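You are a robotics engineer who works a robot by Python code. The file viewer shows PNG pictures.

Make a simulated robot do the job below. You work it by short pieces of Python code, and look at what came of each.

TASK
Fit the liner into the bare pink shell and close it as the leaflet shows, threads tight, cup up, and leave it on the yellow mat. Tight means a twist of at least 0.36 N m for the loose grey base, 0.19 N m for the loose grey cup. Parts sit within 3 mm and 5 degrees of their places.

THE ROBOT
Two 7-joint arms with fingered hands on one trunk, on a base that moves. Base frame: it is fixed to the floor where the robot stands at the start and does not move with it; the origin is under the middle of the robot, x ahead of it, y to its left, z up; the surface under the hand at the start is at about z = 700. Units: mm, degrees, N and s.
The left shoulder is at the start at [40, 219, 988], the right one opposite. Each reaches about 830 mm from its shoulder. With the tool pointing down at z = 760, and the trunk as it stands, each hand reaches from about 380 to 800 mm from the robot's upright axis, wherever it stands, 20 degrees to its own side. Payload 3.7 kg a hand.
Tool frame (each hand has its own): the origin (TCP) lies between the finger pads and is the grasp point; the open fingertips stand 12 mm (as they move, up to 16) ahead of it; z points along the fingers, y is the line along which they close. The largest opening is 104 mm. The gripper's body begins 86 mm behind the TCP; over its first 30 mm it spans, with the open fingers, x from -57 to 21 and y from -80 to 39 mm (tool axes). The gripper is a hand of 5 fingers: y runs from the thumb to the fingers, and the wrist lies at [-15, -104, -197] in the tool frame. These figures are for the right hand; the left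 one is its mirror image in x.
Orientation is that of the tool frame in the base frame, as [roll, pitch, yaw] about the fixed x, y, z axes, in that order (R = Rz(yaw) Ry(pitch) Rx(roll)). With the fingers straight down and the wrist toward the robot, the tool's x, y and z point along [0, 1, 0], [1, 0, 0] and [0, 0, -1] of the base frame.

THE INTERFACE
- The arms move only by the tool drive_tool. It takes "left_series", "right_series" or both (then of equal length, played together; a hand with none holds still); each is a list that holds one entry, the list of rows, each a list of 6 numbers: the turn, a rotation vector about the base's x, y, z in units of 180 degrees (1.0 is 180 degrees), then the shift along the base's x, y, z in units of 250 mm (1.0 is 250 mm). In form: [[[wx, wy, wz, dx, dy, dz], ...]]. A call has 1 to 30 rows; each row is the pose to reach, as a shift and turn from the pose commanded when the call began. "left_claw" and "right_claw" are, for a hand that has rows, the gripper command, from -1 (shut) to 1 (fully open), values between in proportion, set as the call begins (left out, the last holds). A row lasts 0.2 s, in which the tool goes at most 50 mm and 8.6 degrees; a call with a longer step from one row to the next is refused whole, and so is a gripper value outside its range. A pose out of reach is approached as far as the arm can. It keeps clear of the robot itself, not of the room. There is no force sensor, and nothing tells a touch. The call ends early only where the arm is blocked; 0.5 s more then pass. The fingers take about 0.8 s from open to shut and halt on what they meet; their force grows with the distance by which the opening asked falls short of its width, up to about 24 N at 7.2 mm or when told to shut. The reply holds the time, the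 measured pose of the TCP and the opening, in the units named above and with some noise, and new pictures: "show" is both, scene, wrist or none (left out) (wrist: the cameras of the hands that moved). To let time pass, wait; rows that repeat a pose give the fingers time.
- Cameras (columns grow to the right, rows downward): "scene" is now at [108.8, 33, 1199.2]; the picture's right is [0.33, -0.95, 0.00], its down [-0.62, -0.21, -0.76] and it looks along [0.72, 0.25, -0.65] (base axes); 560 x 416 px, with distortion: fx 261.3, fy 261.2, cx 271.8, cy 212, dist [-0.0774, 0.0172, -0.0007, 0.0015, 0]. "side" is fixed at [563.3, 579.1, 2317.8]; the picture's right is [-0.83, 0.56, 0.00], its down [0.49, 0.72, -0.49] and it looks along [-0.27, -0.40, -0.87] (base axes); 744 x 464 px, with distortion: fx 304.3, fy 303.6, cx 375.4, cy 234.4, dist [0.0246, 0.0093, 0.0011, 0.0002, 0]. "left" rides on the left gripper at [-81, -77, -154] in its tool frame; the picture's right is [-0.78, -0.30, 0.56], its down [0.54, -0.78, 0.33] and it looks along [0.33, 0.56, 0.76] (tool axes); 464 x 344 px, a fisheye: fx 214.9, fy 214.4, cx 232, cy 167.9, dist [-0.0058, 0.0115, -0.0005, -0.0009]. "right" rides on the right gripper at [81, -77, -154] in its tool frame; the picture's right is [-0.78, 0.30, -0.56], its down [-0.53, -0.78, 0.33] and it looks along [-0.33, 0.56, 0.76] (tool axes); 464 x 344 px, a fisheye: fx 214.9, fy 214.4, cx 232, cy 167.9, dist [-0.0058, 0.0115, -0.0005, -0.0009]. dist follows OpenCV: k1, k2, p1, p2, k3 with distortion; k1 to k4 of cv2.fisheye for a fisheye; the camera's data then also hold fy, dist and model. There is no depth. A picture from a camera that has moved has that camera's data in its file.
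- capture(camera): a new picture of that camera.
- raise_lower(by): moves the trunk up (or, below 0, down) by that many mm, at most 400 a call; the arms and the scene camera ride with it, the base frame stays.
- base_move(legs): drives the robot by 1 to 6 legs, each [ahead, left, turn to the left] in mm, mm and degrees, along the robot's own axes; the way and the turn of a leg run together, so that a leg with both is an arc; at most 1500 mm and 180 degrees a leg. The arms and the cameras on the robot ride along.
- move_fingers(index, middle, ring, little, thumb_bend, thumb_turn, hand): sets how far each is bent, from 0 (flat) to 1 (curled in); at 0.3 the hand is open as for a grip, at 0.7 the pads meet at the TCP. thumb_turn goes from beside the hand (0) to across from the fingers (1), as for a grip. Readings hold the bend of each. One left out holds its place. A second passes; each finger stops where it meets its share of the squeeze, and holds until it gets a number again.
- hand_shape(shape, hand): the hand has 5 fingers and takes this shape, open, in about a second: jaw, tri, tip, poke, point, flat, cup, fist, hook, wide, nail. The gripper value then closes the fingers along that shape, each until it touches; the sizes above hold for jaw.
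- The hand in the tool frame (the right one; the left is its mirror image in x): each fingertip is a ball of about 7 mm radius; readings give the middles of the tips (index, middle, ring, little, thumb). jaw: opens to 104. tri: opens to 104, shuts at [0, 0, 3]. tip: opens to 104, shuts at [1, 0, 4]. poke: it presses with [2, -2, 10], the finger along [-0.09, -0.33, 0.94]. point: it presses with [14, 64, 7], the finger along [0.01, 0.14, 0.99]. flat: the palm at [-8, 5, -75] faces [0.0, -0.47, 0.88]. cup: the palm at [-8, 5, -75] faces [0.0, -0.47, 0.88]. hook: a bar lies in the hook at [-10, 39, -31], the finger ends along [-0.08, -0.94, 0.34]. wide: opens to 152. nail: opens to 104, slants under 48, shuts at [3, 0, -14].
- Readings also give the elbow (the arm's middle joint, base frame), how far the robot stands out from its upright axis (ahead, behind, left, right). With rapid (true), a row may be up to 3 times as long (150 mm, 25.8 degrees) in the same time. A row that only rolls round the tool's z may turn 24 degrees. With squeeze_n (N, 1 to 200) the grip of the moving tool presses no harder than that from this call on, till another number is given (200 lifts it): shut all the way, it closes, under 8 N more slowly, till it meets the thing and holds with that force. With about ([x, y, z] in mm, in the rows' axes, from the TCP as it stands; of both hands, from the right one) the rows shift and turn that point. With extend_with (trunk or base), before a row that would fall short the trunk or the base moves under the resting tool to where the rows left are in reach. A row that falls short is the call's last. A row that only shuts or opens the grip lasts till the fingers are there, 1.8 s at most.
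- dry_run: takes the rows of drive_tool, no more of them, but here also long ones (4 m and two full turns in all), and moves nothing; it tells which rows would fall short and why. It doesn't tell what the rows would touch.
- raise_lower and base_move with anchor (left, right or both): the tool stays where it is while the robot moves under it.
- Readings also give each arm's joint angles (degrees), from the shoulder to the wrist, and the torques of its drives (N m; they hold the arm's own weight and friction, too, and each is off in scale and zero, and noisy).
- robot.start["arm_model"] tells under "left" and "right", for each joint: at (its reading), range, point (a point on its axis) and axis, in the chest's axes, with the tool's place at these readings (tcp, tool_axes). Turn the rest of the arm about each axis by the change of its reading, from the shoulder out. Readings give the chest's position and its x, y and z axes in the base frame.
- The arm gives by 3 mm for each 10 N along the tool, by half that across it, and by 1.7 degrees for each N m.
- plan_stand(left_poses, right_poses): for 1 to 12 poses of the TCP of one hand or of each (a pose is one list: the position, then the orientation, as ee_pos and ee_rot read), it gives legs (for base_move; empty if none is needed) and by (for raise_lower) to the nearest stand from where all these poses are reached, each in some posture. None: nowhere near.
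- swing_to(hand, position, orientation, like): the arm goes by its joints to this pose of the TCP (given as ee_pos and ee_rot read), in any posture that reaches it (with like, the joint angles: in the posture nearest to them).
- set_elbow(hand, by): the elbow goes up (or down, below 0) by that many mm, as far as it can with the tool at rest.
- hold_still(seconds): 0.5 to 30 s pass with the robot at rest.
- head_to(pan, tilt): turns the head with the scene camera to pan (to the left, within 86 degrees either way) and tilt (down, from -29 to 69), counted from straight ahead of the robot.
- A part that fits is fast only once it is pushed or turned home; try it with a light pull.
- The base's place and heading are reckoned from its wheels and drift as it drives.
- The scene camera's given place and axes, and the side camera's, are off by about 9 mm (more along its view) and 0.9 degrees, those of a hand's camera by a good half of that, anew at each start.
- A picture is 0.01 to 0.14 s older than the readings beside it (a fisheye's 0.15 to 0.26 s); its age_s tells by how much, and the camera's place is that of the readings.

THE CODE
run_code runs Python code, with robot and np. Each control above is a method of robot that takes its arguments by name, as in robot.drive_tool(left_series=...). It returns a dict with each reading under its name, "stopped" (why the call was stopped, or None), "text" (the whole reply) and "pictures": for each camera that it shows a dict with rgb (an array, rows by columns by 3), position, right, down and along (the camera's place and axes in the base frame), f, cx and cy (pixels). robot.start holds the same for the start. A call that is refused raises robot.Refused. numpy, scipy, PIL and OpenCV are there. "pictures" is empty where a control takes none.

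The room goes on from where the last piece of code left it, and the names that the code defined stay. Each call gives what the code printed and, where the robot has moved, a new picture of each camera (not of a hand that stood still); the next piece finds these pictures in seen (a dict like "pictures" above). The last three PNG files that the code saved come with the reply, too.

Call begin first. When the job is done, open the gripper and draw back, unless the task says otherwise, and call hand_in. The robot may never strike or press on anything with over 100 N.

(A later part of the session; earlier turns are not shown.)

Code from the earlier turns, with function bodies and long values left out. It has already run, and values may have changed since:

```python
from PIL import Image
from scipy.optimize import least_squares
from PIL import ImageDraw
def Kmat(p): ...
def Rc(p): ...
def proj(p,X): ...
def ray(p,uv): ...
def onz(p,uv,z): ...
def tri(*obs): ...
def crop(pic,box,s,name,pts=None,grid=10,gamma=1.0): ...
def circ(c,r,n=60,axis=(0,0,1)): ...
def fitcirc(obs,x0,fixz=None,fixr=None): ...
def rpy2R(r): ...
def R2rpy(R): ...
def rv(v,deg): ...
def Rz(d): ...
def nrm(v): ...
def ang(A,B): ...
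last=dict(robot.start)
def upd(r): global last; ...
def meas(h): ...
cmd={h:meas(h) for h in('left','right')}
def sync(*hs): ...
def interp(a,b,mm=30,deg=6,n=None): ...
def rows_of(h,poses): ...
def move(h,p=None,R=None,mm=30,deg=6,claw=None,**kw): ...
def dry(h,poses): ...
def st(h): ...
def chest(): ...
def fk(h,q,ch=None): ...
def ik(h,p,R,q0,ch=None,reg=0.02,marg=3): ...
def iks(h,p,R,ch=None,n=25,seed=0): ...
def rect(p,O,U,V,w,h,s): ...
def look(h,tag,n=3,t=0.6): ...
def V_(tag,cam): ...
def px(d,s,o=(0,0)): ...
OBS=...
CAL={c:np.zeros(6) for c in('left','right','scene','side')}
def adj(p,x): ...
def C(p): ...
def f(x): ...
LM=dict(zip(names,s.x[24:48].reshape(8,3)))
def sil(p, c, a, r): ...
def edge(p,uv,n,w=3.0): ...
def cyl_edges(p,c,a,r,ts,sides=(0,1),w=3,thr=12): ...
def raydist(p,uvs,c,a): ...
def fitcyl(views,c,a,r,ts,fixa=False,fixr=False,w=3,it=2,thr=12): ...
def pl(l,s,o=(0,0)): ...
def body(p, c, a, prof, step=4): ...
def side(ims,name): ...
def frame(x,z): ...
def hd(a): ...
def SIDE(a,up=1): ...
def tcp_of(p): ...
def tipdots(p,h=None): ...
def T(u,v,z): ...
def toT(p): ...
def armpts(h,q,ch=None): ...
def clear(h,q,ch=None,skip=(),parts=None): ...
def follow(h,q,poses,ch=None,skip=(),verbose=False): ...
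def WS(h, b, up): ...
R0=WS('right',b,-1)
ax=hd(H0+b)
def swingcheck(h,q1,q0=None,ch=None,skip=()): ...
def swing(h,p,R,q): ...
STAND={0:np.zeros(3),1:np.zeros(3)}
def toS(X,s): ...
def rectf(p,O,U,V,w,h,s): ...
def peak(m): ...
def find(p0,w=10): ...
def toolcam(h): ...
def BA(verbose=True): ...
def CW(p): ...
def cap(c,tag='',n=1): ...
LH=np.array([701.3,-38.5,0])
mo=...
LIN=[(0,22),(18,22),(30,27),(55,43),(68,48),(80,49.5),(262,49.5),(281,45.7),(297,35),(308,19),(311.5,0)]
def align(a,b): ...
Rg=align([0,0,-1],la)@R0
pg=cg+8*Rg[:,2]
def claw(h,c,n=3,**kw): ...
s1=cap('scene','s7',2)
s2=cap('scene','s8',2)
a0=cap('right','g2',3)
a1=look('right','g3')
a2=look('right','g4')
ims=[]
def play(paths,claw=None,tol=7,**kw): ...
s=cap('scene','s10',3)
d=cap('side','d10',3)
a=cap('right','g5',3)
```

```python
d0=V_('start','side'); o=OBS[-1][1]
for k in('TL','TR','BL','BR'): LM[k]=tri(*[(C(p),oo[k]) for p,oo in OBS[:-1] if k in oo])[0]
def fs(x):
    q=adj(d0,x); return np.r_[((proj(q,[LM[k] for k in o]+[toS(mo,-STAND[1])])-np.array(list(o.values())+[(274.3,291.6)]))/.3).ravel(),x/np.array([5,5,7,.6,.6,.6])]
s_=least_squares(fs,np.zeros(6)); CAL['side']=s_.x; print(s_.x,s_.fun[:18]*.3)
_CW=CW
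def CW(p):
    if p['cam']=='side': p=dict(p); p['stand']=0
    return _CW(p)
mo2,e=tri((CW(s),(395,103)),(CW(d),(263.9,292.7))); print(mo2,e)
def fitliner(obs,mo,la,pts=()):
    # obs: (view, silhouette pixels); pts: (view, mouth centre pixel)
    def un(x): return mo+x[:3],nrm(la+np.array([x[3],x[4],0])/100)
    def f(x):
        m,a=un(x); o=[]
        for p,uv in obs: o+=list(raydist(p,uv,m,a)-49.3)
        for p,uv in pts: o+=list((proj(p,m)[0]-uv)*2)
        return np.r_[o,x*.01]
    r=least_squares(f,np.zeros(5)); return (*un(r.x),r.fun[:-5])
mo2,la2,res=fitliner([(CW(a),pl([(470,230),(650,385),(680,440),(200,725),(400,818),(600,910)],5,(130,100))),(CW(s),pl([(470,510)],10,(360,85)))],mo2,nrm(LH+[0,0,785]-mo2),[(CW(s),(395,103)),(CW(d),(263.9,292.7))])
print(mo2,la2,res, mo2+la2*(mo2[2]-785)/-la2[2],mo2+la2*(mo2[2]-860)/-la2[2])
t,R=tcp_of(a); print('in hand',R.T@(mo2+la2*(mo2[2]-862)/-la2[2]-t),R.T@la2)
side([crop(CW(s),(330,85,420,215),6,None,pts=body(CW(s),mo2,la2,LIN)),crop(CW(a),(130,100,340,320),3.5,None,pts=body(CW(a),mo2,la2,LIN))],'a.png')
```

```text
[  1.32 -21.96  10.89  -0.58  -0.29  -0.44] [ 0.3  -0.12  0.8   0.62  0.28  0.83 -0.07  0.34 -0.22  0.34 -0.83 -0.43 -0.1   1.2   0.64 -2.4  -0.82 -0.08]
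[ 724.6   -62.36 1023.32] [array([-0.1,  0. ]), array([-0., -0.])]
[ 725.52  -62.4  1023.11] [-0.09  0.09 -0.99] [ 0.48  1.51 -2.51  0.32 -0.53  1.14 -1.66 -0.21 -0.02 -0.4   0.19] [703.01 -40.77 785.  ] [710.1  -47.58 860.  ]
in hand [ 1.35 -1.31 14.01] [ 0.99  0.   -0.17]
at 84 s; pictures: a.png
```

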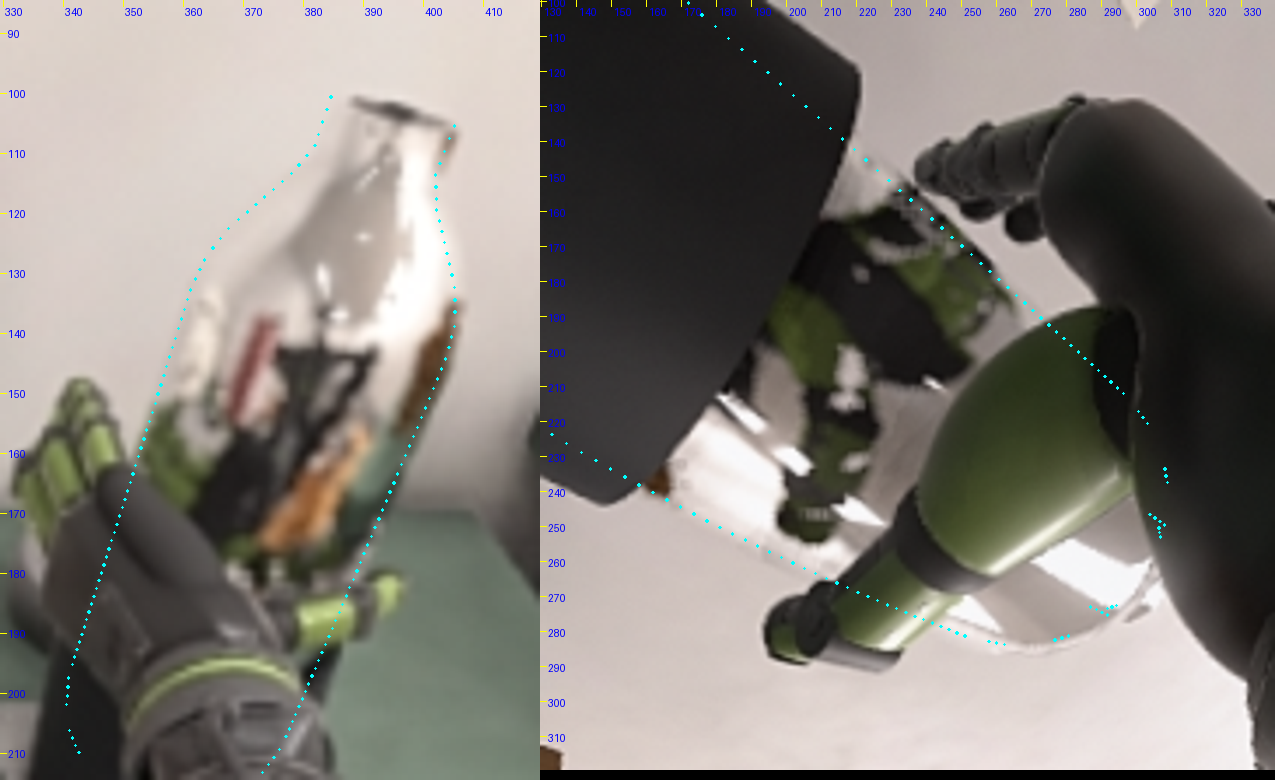

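```python
pL=T(280,330,1100); cs=CW(s)['position']; xd=nrm(pL+[0,0,50]-cs); RL=frame(xd,np.array([0,0,-1.])+xd*xd[2])
move('left',pL,RL); st('left')
upd(robot.hand_shape(shape='wide',hand='left')); upd(robot.head_to(pan=62,tilt=10))
ims=[]
for w,rr in((152,60),(120,60),(99,49.3)):
    claw('left',w/76-1,n=5); p=CW(cap('scene','hand',2)); t,R=meas('left')
    im=Image.fromarray(rect(p,t+R@[0,-120,-150],R[:,1],R[:,2],240,220,2.6)); dd=ImageDraw.Draw(im)
    for y in range(-120,121,20): dd.line([(y+120)*2.6,0,(y+120)*2.6,8],fill='blue'); dd.text(((y+120)*2.6,8),str(y),fill='blue')
    for z in range(-140,70,20): dd.line([0,(z+150)*2.6,8,(z+150)*2.6],fill='blue'); dd.text((8,(z+150)*2.6),str(z),fill='blue')
    dd.ellipse([(120-rr)*2.6,(150-rr)*2.6,(120+rr)*2.6,(150+rr)*2.6],outline='cyan')
    for c in last['left_fingertips']: dd.ellipse([(c[1]+113)*2.6,(c[2]+143)*2.6,(c[1]+127)*2.6,(c[2]+157)*2.6],outline='red')
    ims.append(im)
side(ims,'a.png')
```

```text
left pos [ 174.1  398.1 1101.1] err [2.82 0.66 1.1 ] rerr [ 0.35  0.13 -0.11] w 103.5 q [12.5, 105.0, 41.7, 105.3, 130.1, -96.3, 11.6] tq [3.93, 10.32, 4.18, -3.03, -0.03, 0.74, 0.08]
left w 151.7 tips [[-6.5, 83.6, -13.7], [10.8, 82.7, -12.7], [28.1, 84.3, -16.5], [46.3, 78.2, -38.8], [-0.1, -83.1, -15.5]] bend [0.14, 0.16, 0.13, 0.0, 0.0, 1.0]
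left w 118.1 tips [[-5.6, 67.1, -1.9], [10.9, 66.9, 0.1], [28.2, 68.7, -5.3], [43.4, 63.3, -23.6], [-0.4, -67.6, -2.7]] bend [0.26, 0.26, 0.25, 0.22, 0.06, 0.98]
left w 98.1 tips [[-6.1, 56.1, 4.2], [10.5, 55.8, 3.8], [27.6, 57.2, -0.1], [42.9, 54.8, -17.7], [0.1, -57.4, 2.5]] bend [0.33, 0.32, 0.32, 0.32, 0.32, 0.97]
at 93 s; pictures: scene, left, side, a.png
```

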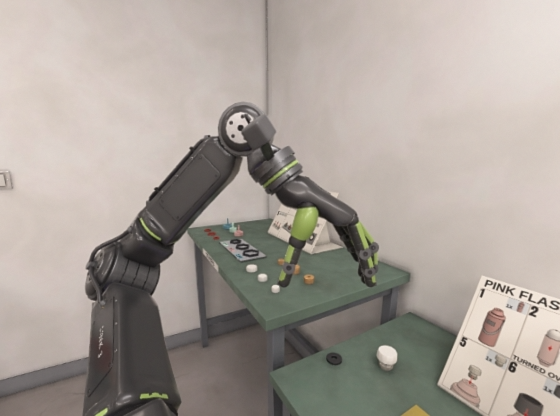

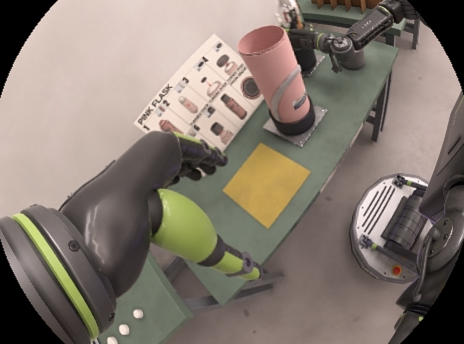

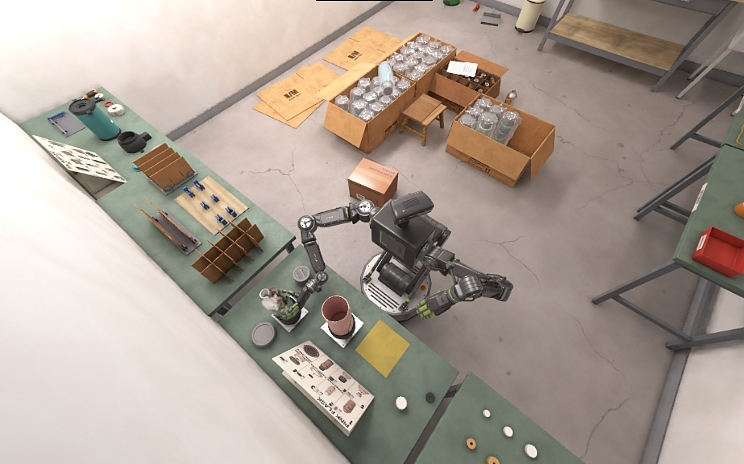

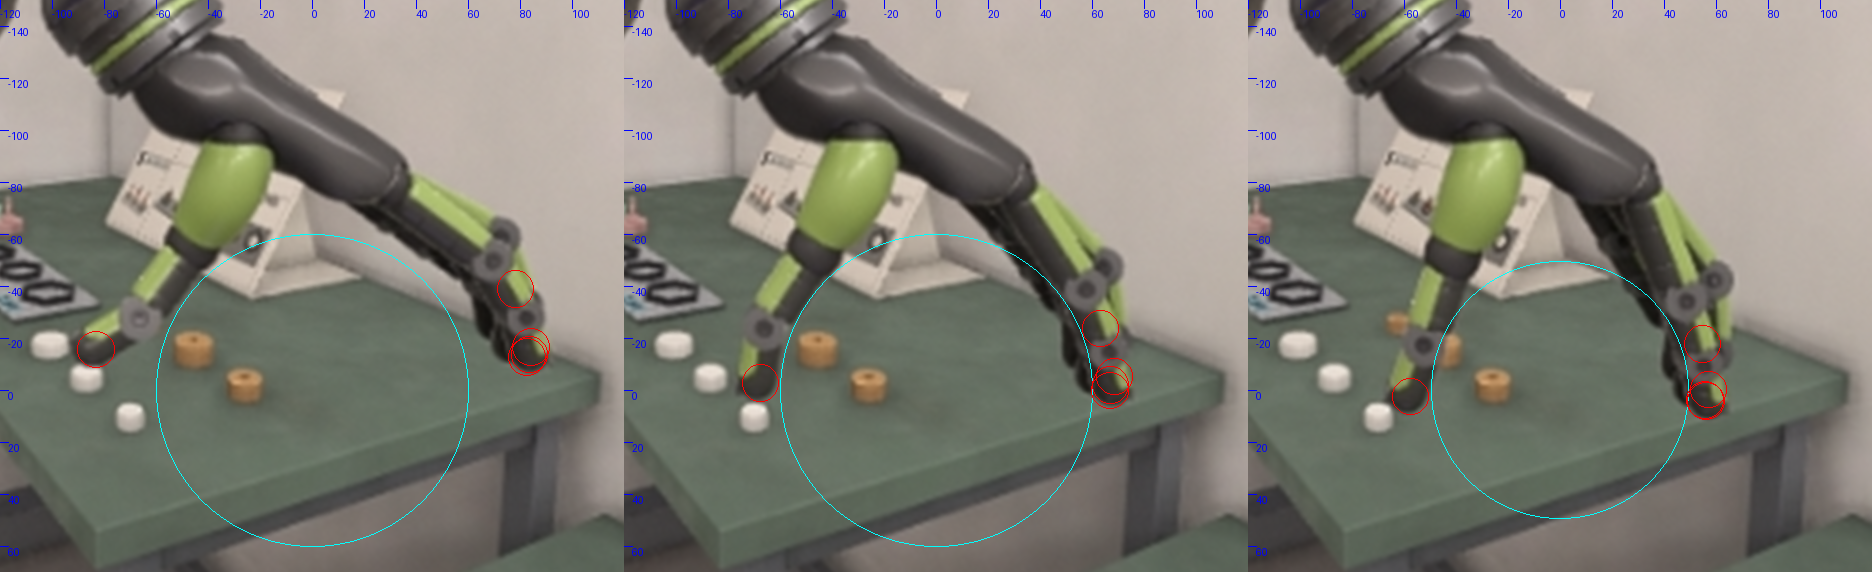

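```python
def handpic(cy,cz,rr):
    p=CW(cap('scene','hand',2)); t,R=meas('left')
    im=Image.fromarray(rect(p,t+R@[0,-120,-150],R[:,1],R[:,2],240,220,2.6)); dd=ImageDraw.Draw(im)
    for y in range(-120,121,20): dd.line([(y+120)*2.6,0,(y+120)*2.6,8],fill='blue'); dd.text(((y+120)*2.6,8),str(y),fill='blue')
    for z in range(-140,70,20): dd.line([0,(z+150)*2.6,8,(z+150)*2.6],fill='blue'); dd.text((8,(z+150)*2.6),str(z),fill='blue')
    dd.ellipse([(120+cy-rr)*2.6,(150+cz-rr)*2.6,(120+cy+rr)*2.6,(150+cz+rr)*2.6],outline='cyan')
    for c in last['left_fingertips']: dd.ellipse([(c[1]+113)*2.6,(c[2]+143)*2.6,(c[1]+127)*2.6,(c[2]+157)*2.6],outline='red')
    print(last['left_width'],last['left_fingertips'],last['left_bend']); return im
ims=[]
claw('left',122/76-1,n=5)
upd(robot.move_fingers(index=.39,middle=.39,ring=.39,little=.39,hand='left')); ims.append(handpic(-11.5,-3,49.3))
upd(robot.move_fingers(thumb_bend=.1,hand='left')); ims.append(handpic(-11.5,-3,49.3))
upd(robot.move_fingers(thumb_bend=.45,index=.25,middle=.25,ring=.25,little=.25,hand='left')); ims.append(handpic(12,0,49.3))
side(ims,'a.png')
ims=[]
for w in(135,112,85): claw('left',w/76-1,n=5); ims.append(handpic(0,3,w/2))
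side(ims,'b.png')
```

```text
left w 122.2 tips [[-5.8, 66.5, -2.0], [10.7, 68.3, -0.5], [28.7, 69.5, -5.3], [42.8, 63.6, -24.1], [0.3, -68.4, -3.9]] bend [0.26, 0.25, 0.24, 0.2, 0.0, 1.0]
101.1 [[-5.8, 46.2, 4.7], [11.0, 48.2, 4.8], [27.4, 47.6, -0.6], [41.6, 47.1, -14.3], [0.3, -68.4, -3.9]] [0.39, 0.39, 0.39, 0.41, 0.0, 1.0]
103.2 [[-5.8, 46.2, 4.7], [11.0, 48.2, 4.8], [27.4, 47.6, -0.6], [42.5, 46.0, -14.3], [1.3, -71.0, -3.3]] [0.39, 0.39, 0.39, 0.41, 0.22, 0.97]
87.0 [[-7.5, 60.4, 0.6], [11.3, 67.6, 2.9], [28.5, 66.1, -1.7], [45.2, 61.2, -21.3], [-3.2, -40.8, 2.7]] [0.3, 0.25, 0.25, 0.27, 0.58, 0.97]
left w 133.8 tips [[-7.3, 73.8, -6.8], [11.0, 75.2, -6.6], [27.3, 74.8, -9.7], [43.0, 67.9, -28.0], [1.2, -74.4, -7.7]] bend [0.21, 0.21, 0.19, 0.14, 0.0, 1.0]
133.8 [[-7.3, 73.8, -6.8], [11.0, 75.2, -6.6], [27.3, 74.8, -9.7], [43.0, 67.9, -28.0], [1.2, -74.4, -7.7]] [0.21, 0.21, 0.19, 0.14, 0.0, 1.0]
left w 111.8 tips [[-6.4, 62.4, 0.2], [11.3, 62.9, 2.1], [26.8, 64.7, -2.3], [43.6, 61.0, -21.8], [0.0, -63.0, 0.1]] bend [0.29, 0.28, 0.28, 0.25, 0.38, 0.97]
111.8 [[-6.4, 62.4, 0.2], [11.3, 62.9, 2.1], [26.8, 64.7, -2.3], [43.6, 61.0, -21.8], [0.0, -63.0, 0.1]] [0.29, 0.28, 0.28, 0.25, 0.38, 0.97]
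left w 85.2 tips [[-5.9, 49.1, 4.0], [10.1, 49.5, 4.1], [27.1, 50.8, -0.1], [42.5, 50.0, -15.7], [-0.5, -50.9, 3.5]] bend [0.37, 0.37, 0.37, 0.38, 0.38, 0.98]
85.2 [[-5.9, 49.1, 4.0], [10.1, 49.5, 4.1], [27.1, 50.8, -0.1], [42.5, 50.0, -15.7], [-0.5, -50.9, 3.5]] [0.37, 0.37, 0.37, 0.38, 0.38, 0.98]
at 104 s; pictures: scene, left, side, a.png, b.png
```

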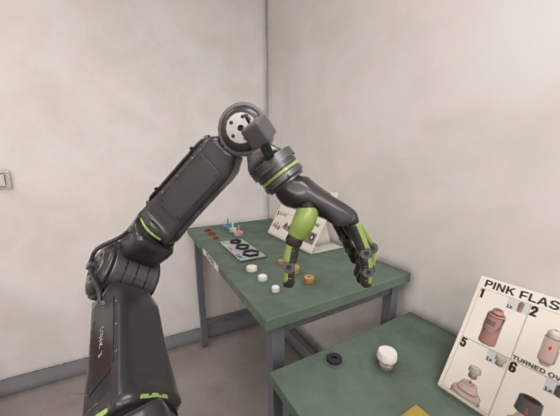

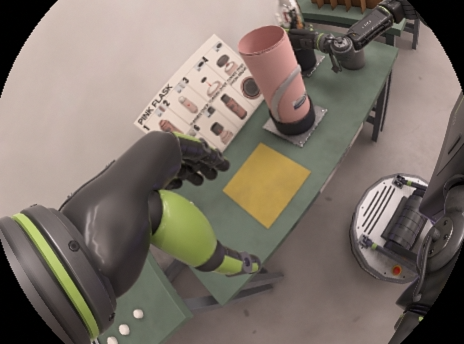

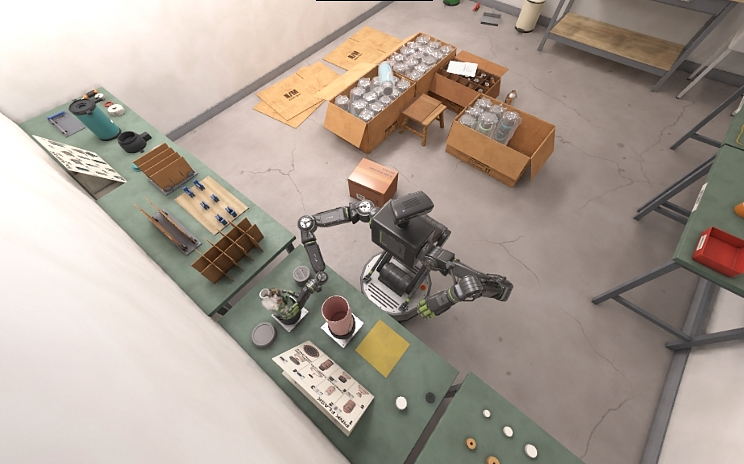

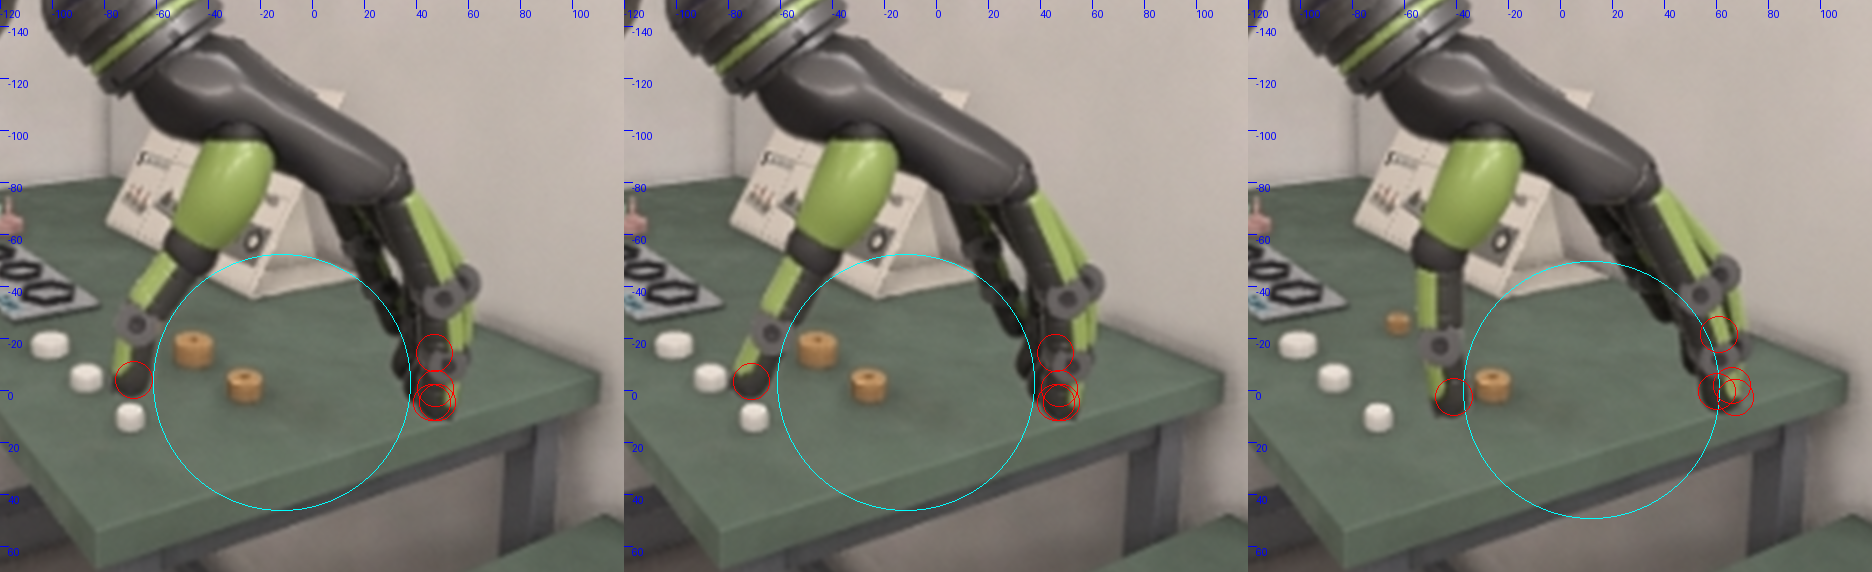

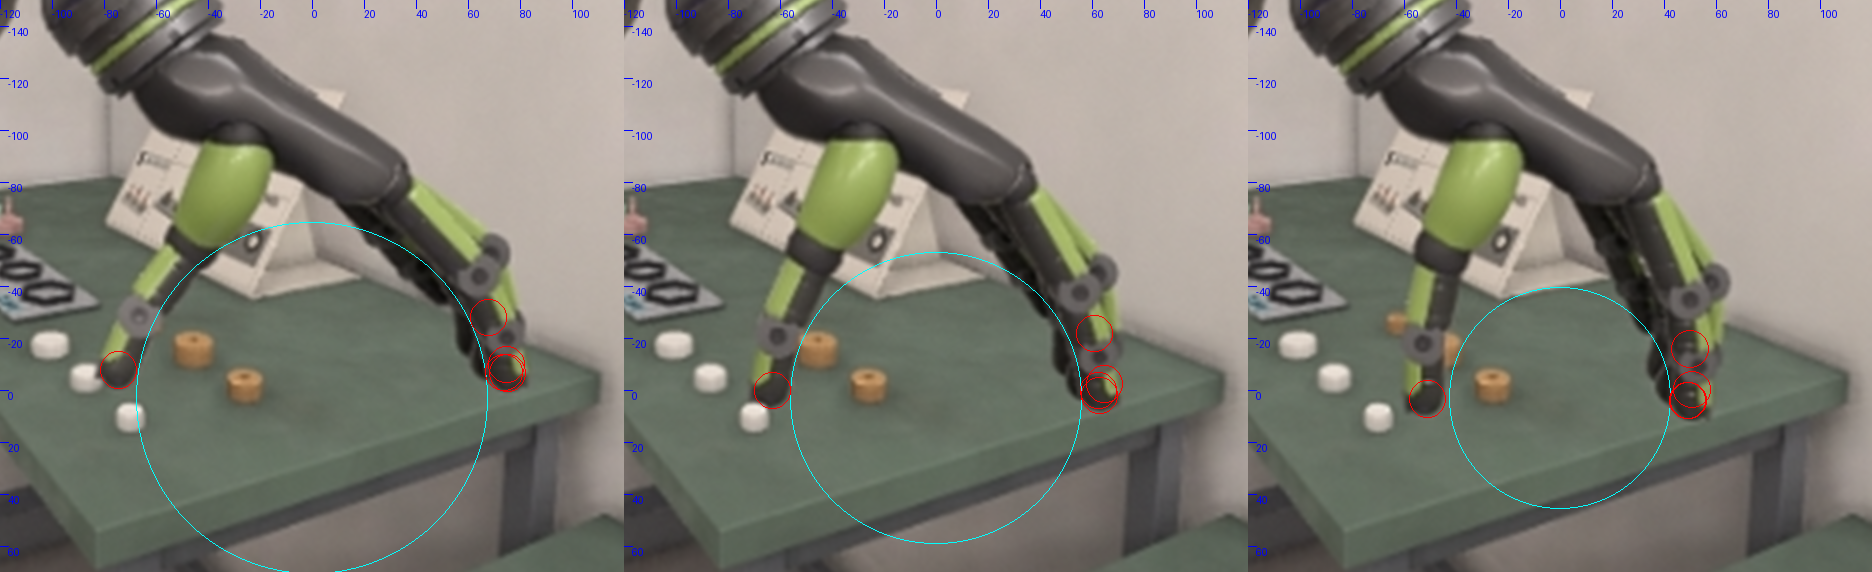

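```python
upd(robot.head_to(pan=-15,tilt=35))
claw('right',124/76-1,n=3)
Rg=align([0,0,-1],la2)@R0; cg=mo2+la2*(mo2[2]-858)/-la2[2]; pg=cg-Rg@[0,-10,-1]
move('right',pg,Rg,mm=3,deg=2); a=look('right','g6'); print(last['right_fingertips'])
claw('right',120/76-1,n=3,squeeze_n=22)
s0=cap('scene','s11',2)
upd(robot.move_fingers(index=.37,middle=.37,ring=.37,little=.33,hand='right')); print(last['right_fingertips'],last['right_width'])
upd(robot.move_fingers(index=.6,middle=.6,ring=.6,little=.6,hand='right')); print(last['right_fingertips'],last['right_width'])
a=look('right','g7'); print(last['right_fingertips']); s=cap('scene','s12',2)
side([crop(CW(x),(230,90,340,260),5,None,pts=body(CW(x),mo2,la2,LIN)) for x in(s0,s)]+[crop(CW(a),(130,100,340,320),3.5,None,pts=body(CW(a),mo2,la2,LIN))],'a.png')
```

```text
right w 124.7 tips [[5.7, 69.4, -3.1], [-10.9, 69.4, -1.6], [-27.9, 68.8, -5.9], [-43.2, 64.1, -23.7], [-0.1, -70.1, -4.0]] bend [0.25, 0.24, 0.24, 0.21, 0.0, 1.0]
right pos [715.2 -38.5 857.4] err [ 0.14  0.28 -0.9 ] rerr [-0.14  0.03  0.21] w 124.8 q [85.5, 42.6, -101.1, 98.5, -8.2, -61.0, 19.3] tq [15.11, 0.51, 6.61, 0.22, -1.14, -0.31, 0.1]
[[5.7, 69.4, -3.1], [-10.9, 69.4, -1.6], [-27.9, 68.8, -5.9], [-43.2, 64.1, -23.7], [0.3, -70.7, -4.3]]
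right w 121.0 tips [[6.0, 66.1, -1.7], [-10.2, 67.0, -0.3], [-27.5, 66.9, -3.8], [-42.9, 64.8, -24.5], [0.3, -68.4, -2.9]] bend [0.26, 0.26, 0.25, 0.2, 0.0, 0.98]
[[6.3, 50.2, 3.7], [-10.6, 50.7, 4.3], [-28.1, 50.1, 0.3], [-43.1, 54.8, -16.6], [0.3, -68.4, -2.9]] 103.9
[[8.6, 41.6, 6.2], [-13.8, 40.6, 5.0], [-31.4, 40.2, 0.7], [-46.2, 37.3, -10.6], [3.5, -72.3, -3.8]] 99.9
right pos [714.8 -36.3 857.6] err [-0.26  2.48 -0.7 ] rerr [-0.43  0.03  0.22] w 100.0 q [85.6, 42.5, -101.2, 98.4, -8.1, -60.8, 19.1] tq [14.85, 2.01, 6.07, -0.43, -0.79, -0.97, 0.11]
[[8.6, 41.6, 6.2], [-13.8, 40.6, 5.0], [-31.4, 40.2, 0.7], [-46.2, 37.3, -10.6], [3.5, -72.3, -3.8]]
at 113 s; pictures: scene, right, side, a.png
```

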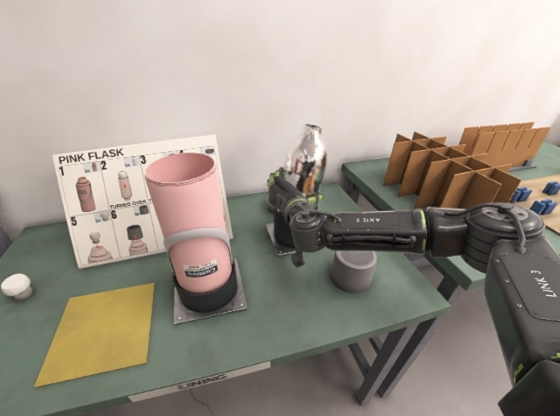

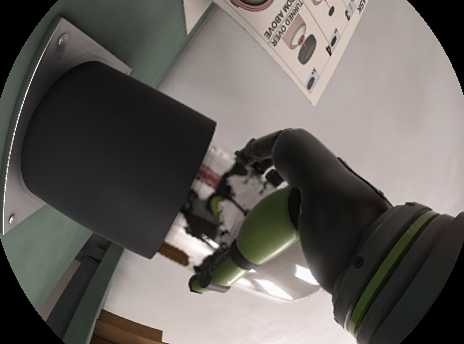

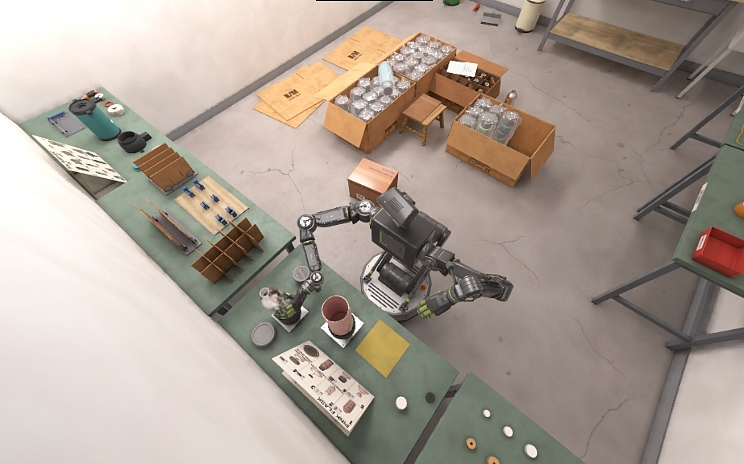

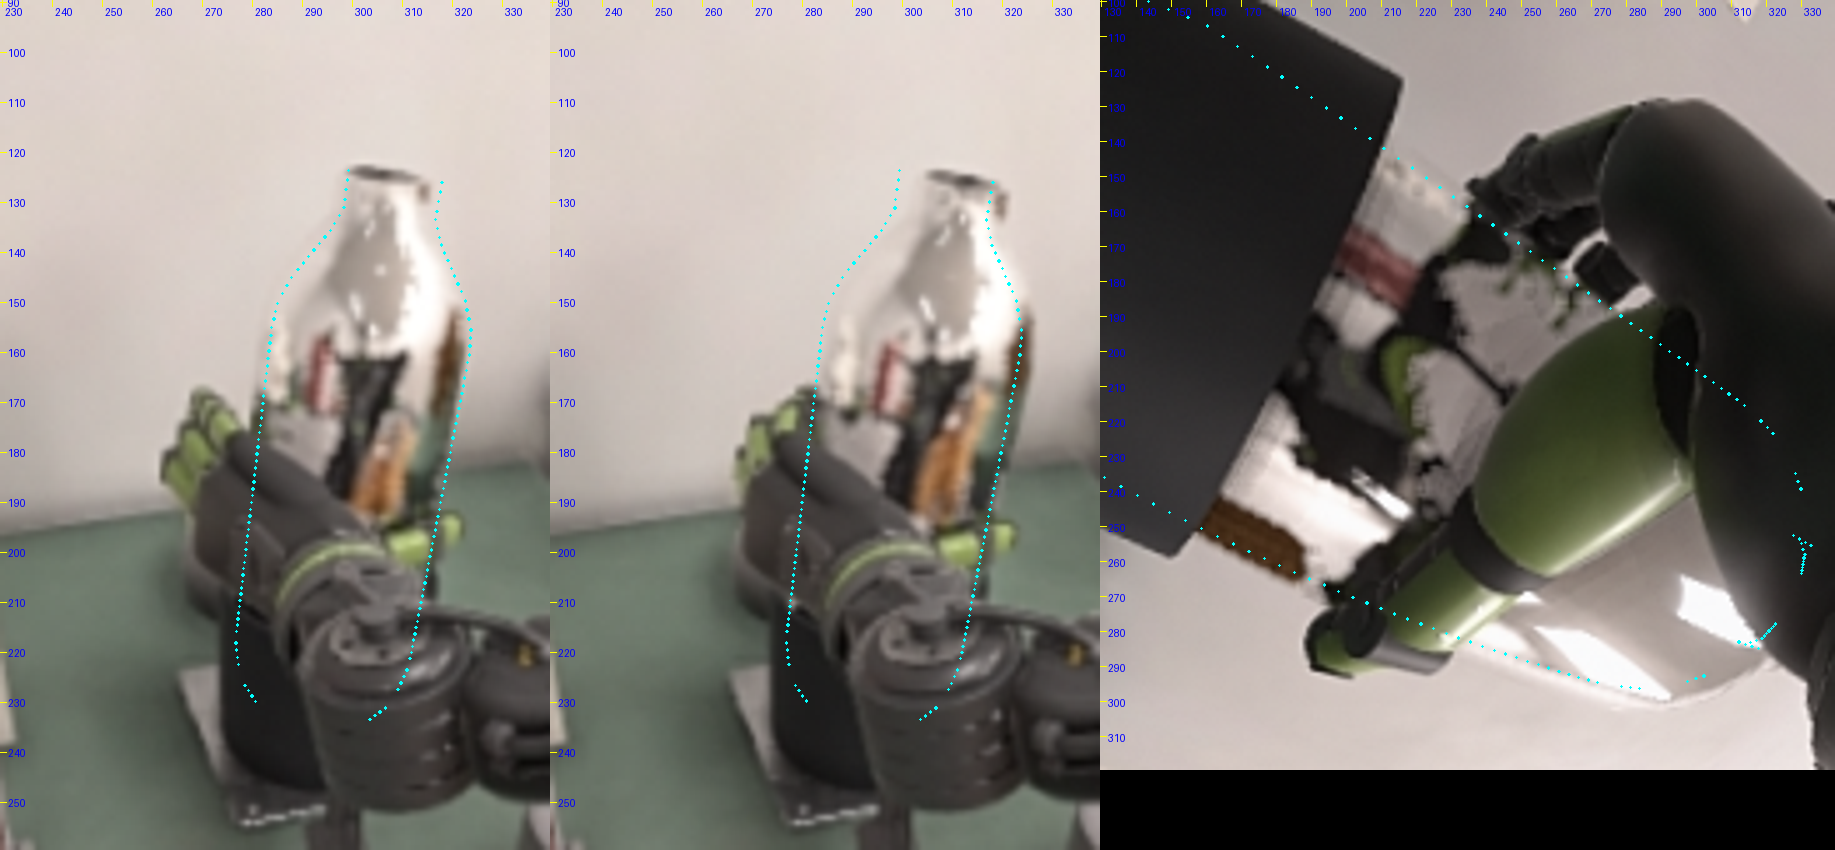

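```python
cin=np.array([0,-15,-1.5])
pv=LH+[0,0,858+12]-R0@cin
move('right',pv,R0,mm=2.5,deg=1); st('right'); print(last['right_fingertips'])
s0=cap('scene','s13',2); upd(robot.hold_still(seconds=4)); st('right'); print(last['right_fingertips'])
s=cap('scene','s14',2); a=cap('right','g8',3); d=cap('side','d14',3)
mo3=LH+[0,0,1035]; la3=np.array([0,0,-1.])
side([crop(CW(x),(250,100,340,260),5,None,pts=body(CW(x),mo3,la3,LIN)) for x in(s0,s)]+[crop(CW(a),(130,100,340,320),3.5,None,pts=body(CW(a),mo3,la3,LIN))],'a.png')
crop(CW(d),(255,275,305,325),12,'b.png',pts=circ(mo3,22,20))
```

```text
right pos [709.6 -27.4 867.8] err [ 0.6  -1.86 -2.2 ] rerr [-0.33  0.23  0.  ] w 99.2 q [87.6, 40.1, -104.5, 99.0, -11.5, -65.3, 16.8] tq [18.72, -0.83, 8.89, 0.65, -2.2, -0.38, 0.06]
[[9.9, 40.7, 5.7], [-11.6, 40.4, 5.4], [-31.7, 38.1, 1.0], [-46.7, 35.9, -11.8], [5.4, -71.6, -4.0]]
right pos [709.6 -27.4 867.9] err [ 0.6  -1.86 -2.1 ] rerr [-0.27  0.3   0.  ] w 99.2 q [87.6, 40.1, -104.5, 99.0, -11.5, -65.3, 16.8] tq [18.5, -0.97, 8.69, 0.55, -2.17, -0.34, 0.06]
[[9.9, 40.7, 5.7], [-11.6, 40.4, 5.4], [-31.7, 38.1, 1.0], [-46.7, 35.9, -11.8], [5.4, -71.6, -4.0]]
at 119 s; pictures: scene, right, side, a.png, b.png
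```

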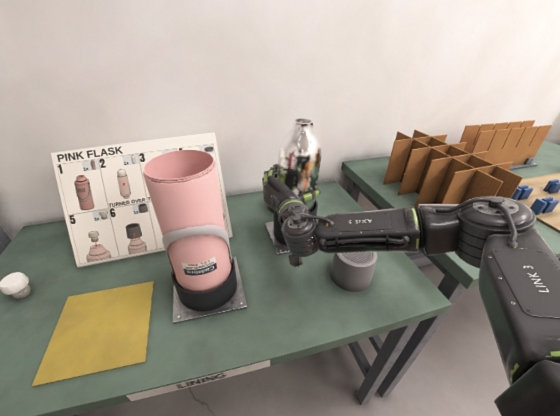

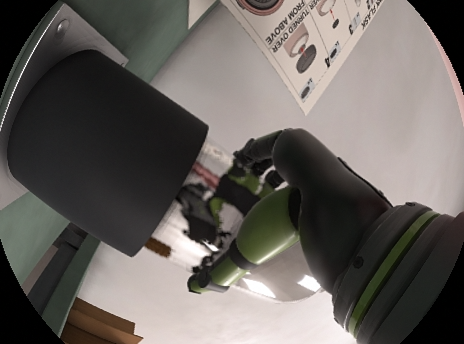

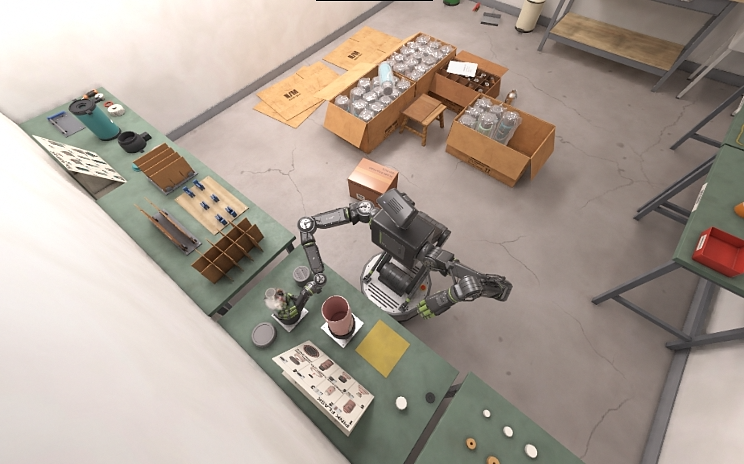

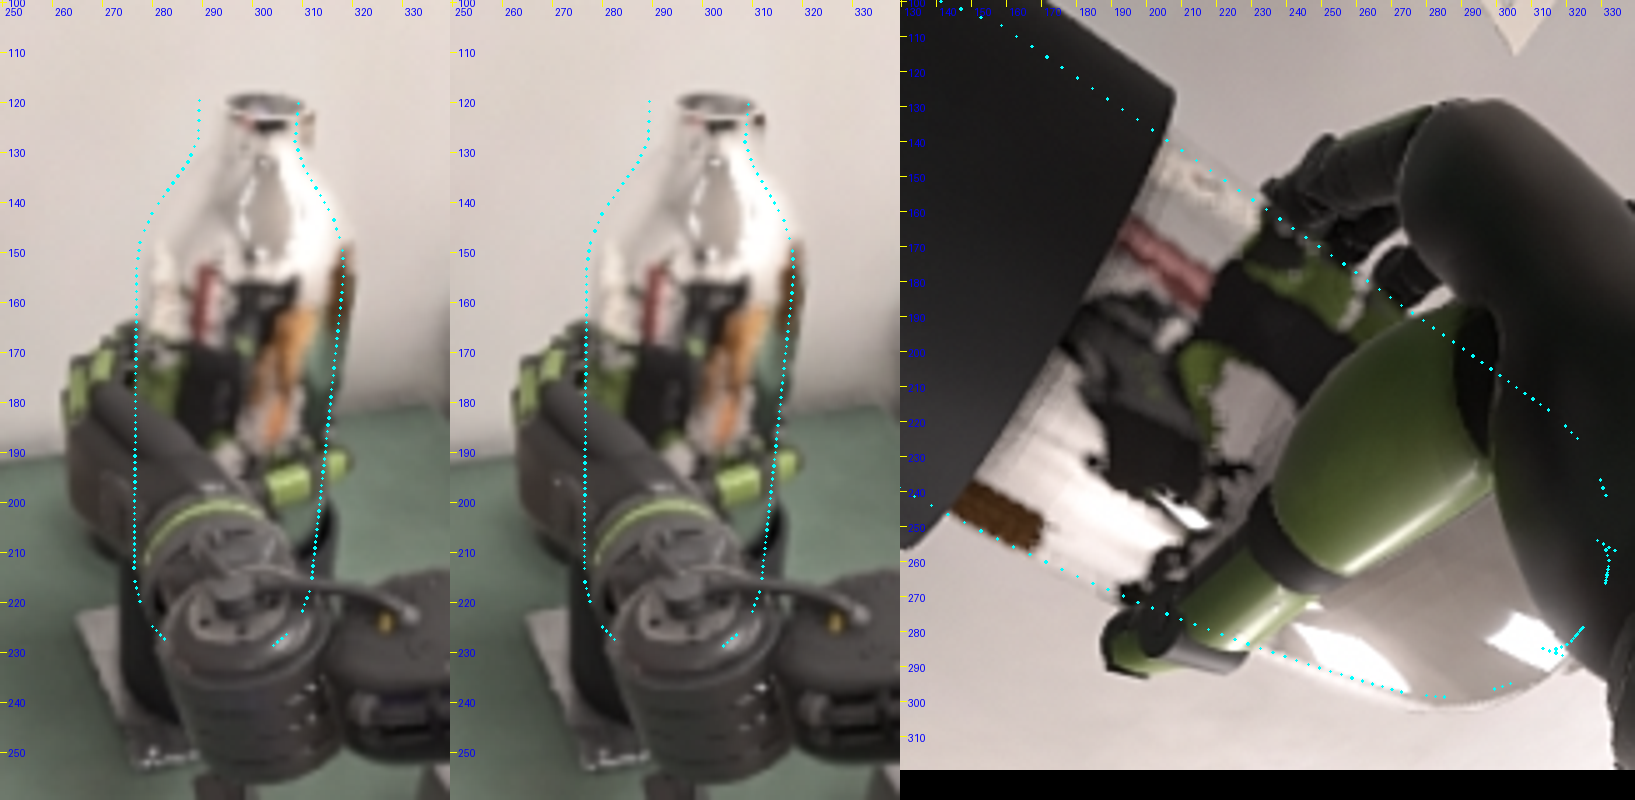

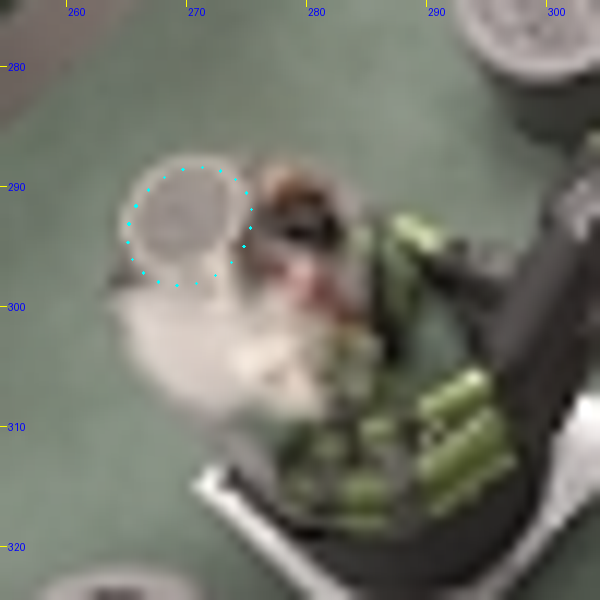

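```python
Rc0=rv(R0[:,2],-2)@R0
print('top moves',(Rc0@[-170,0,0])-(R0@[-170,0,0]))
cin=np.array([0,-16,-1.5])
move('right',LH+[0,0,880]-Rc0@cin,Rc0,mm=4,deg=1); st('right')
move('right',LH+[0,0,1000]-Rc0@cin,Rc0,mm=10); st('right'); print(last['right_fingertips'])
a=look('right','g9'); s=cap('scene','s15',3); d=cap('side','d15',3)
crop(a,(0,0,464,344),3,'a.png',grid=20); crop(s,(230,20,370,270),4,'b.png'); crop(d,(235,265,315,335),10,'c.png',gamma=.6)
```

```text
top moves [ 2.51  5.38 -0.1 ]
right pos [708.9 -25.4 877.9] err [-0.52 -0.76 -1.54] rerr [-0.1   0.02  0.1 ] w 99.2 q [89.2, 40.2, -104.3, 99.5, -8.8, -64.9, 13.9] tq [18.32, 0.17, 7.84, -0.07, -1.99, -0.42, -0.14]
right pos [709.5 -25.  999.5] err [ 0.08 -0.36  0.06] rerr [-0.06  0.11  0.1 ] w 99.0 q [103.2, 41.3, -99.7, 101.0, 9.5, -63.1, 1.0] tq [18.11, -0.24, 8.46, -1.52, -1.94, -0.18, -0.22]
[[9.9, 40.7, 5.7], [-11.6, 40.4, 5.4], [-31.7, 38.1, 1.0], [-46.0, 35.2, -10.7], [5.7, -72.2, -4.9]]
right pos [709.8 -25.2 999.3] err [ 0.38 -0.56 -0.14] rerr [ 0.06 -0.12  0.1 ] w 99.0 q [103.2, 41.3, -99.7, 101.0, 9.4, -63.1, 1.1] tq [17.38, -0.39, 8.22, -1.22, -2.01, -0.25, -0.19]
at 123 s; pictures: scene, right, side, a.png, b.png, c.png
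```

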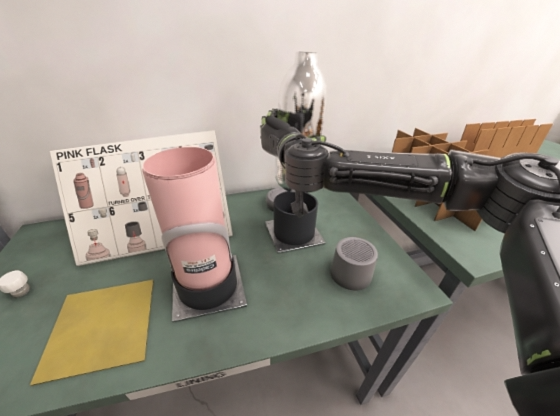

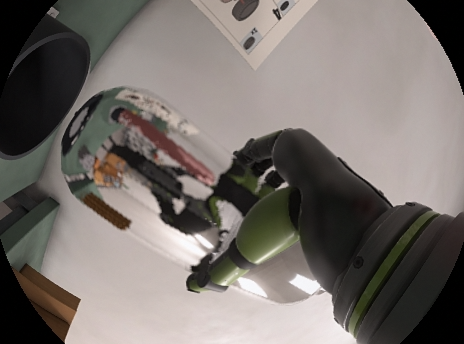

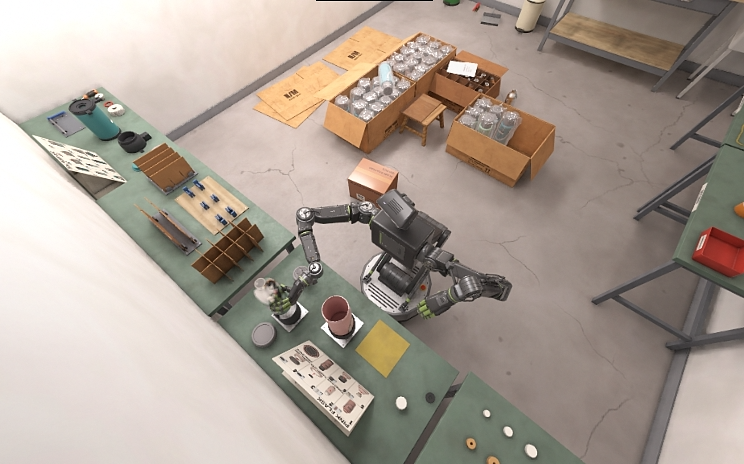

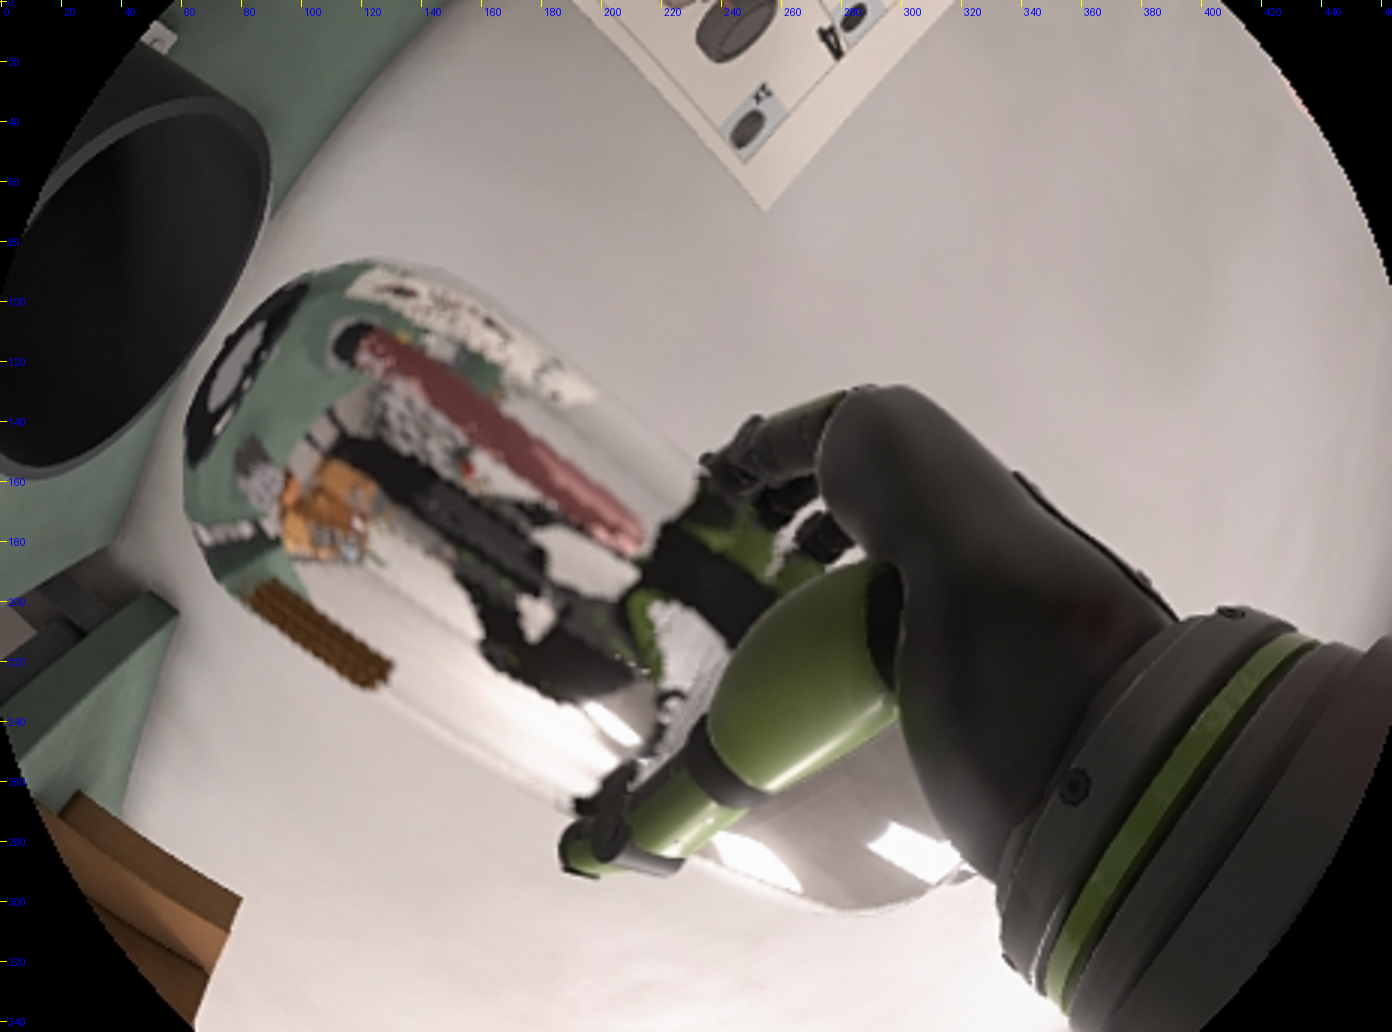

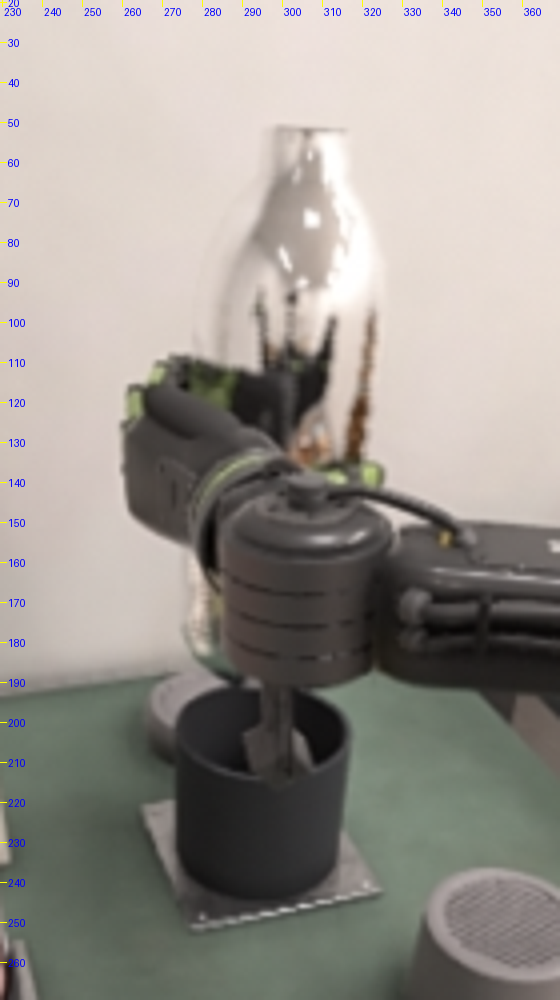

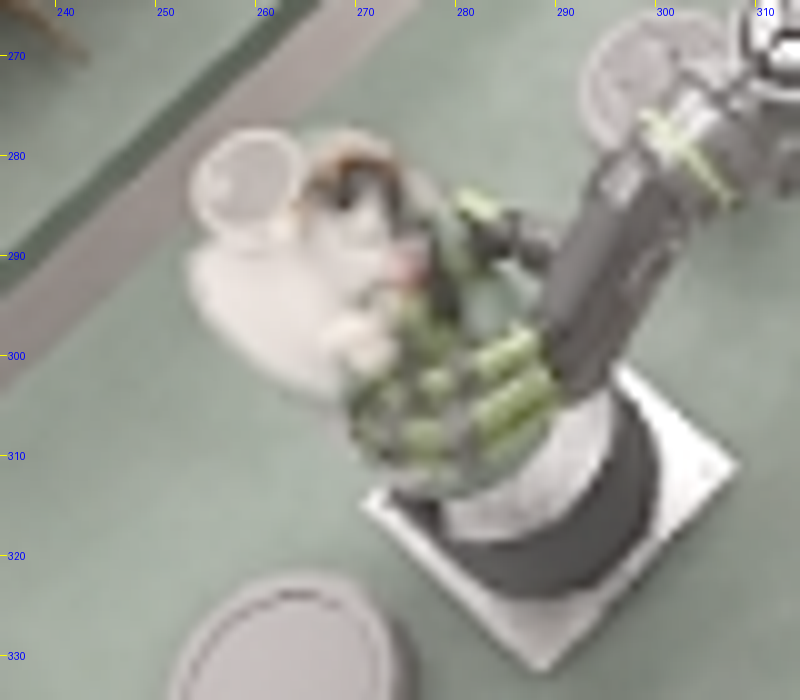

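```python
cr=LH+[0,0,1050]
move('right',cr-R0@cin,R0,mm=12,deg=1)
def rollpath(a0,a1,step=4): 
    return [(cr-(rv(ax,a)@R0)@cin,rv(ax,a)@R0) for a in np.linspace(a0,a1,int(abs(a1-a0)/step)+1)[1:]]
for a0,a1 in((0,-45),(-45,-90)):
    ok=play({'right':rollpath(a0,a1)}); st('right'); print(last['right_fingertips'])
    if not ok: break
a=look('right','g10'); s=cap('scene','s16',3)
crop(a,(0,0,464,344),3,'a.png',grid=20); crop(s,(190,40,420,200),5,'b.png')
```

```text
right pos [ 710.9  -26.9 1041.4] err [ 0.76  1.14 -0.2 ] rerr [-0.21  0.03  0.07] w 99.0 q [114.5, 39.5, -113.3, 100.8, 11.6, -60.9, -33.7] tq [17.99, -2.09, 7.91, -2.35, -1.85, -0.55, -0.25]
[[9.9, 40.7, 5.7], [-11.6, 40.4, 5.4], [-31.7, 38.1, 1.0], [-46.0, 35.2, -10.7], [6.0, -72.5, -3.6]]
right pos [ 712.   -35.7 1038.2] err [0.11 0.55 0.08] rerr [-0.06 -0.22  0.2 ] w 98.8 q [118.6, 41.5, -123.7, 102.5, 7.1, -58.1, -69.5] tq [17.4, -2.29, 7.75, -2.96, -1.73, -0.81, -0.1]
[[9.9, 40.7, 5.7], [-13.2, 39.3, 4.8], [-31.7, 38.1, 1.0], [-46.0, 35.2, -10.7], [4.5, -71.8, -4.3]]
right pos [ 711.9  -35.4 1038.2] err [0.01 0.85 0.08] rerr [0.1  0.02 0.2 ] w 98.8 q [118.6, 41.4, -123.7, 102.5, 7.2, -58.1, -69.4] tq [16.98, -2.67, 7.64, -3.01, -1.78, -0.85, -0.11]
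at 131 s; pictures: scene, right, side, a.png, b.png
```

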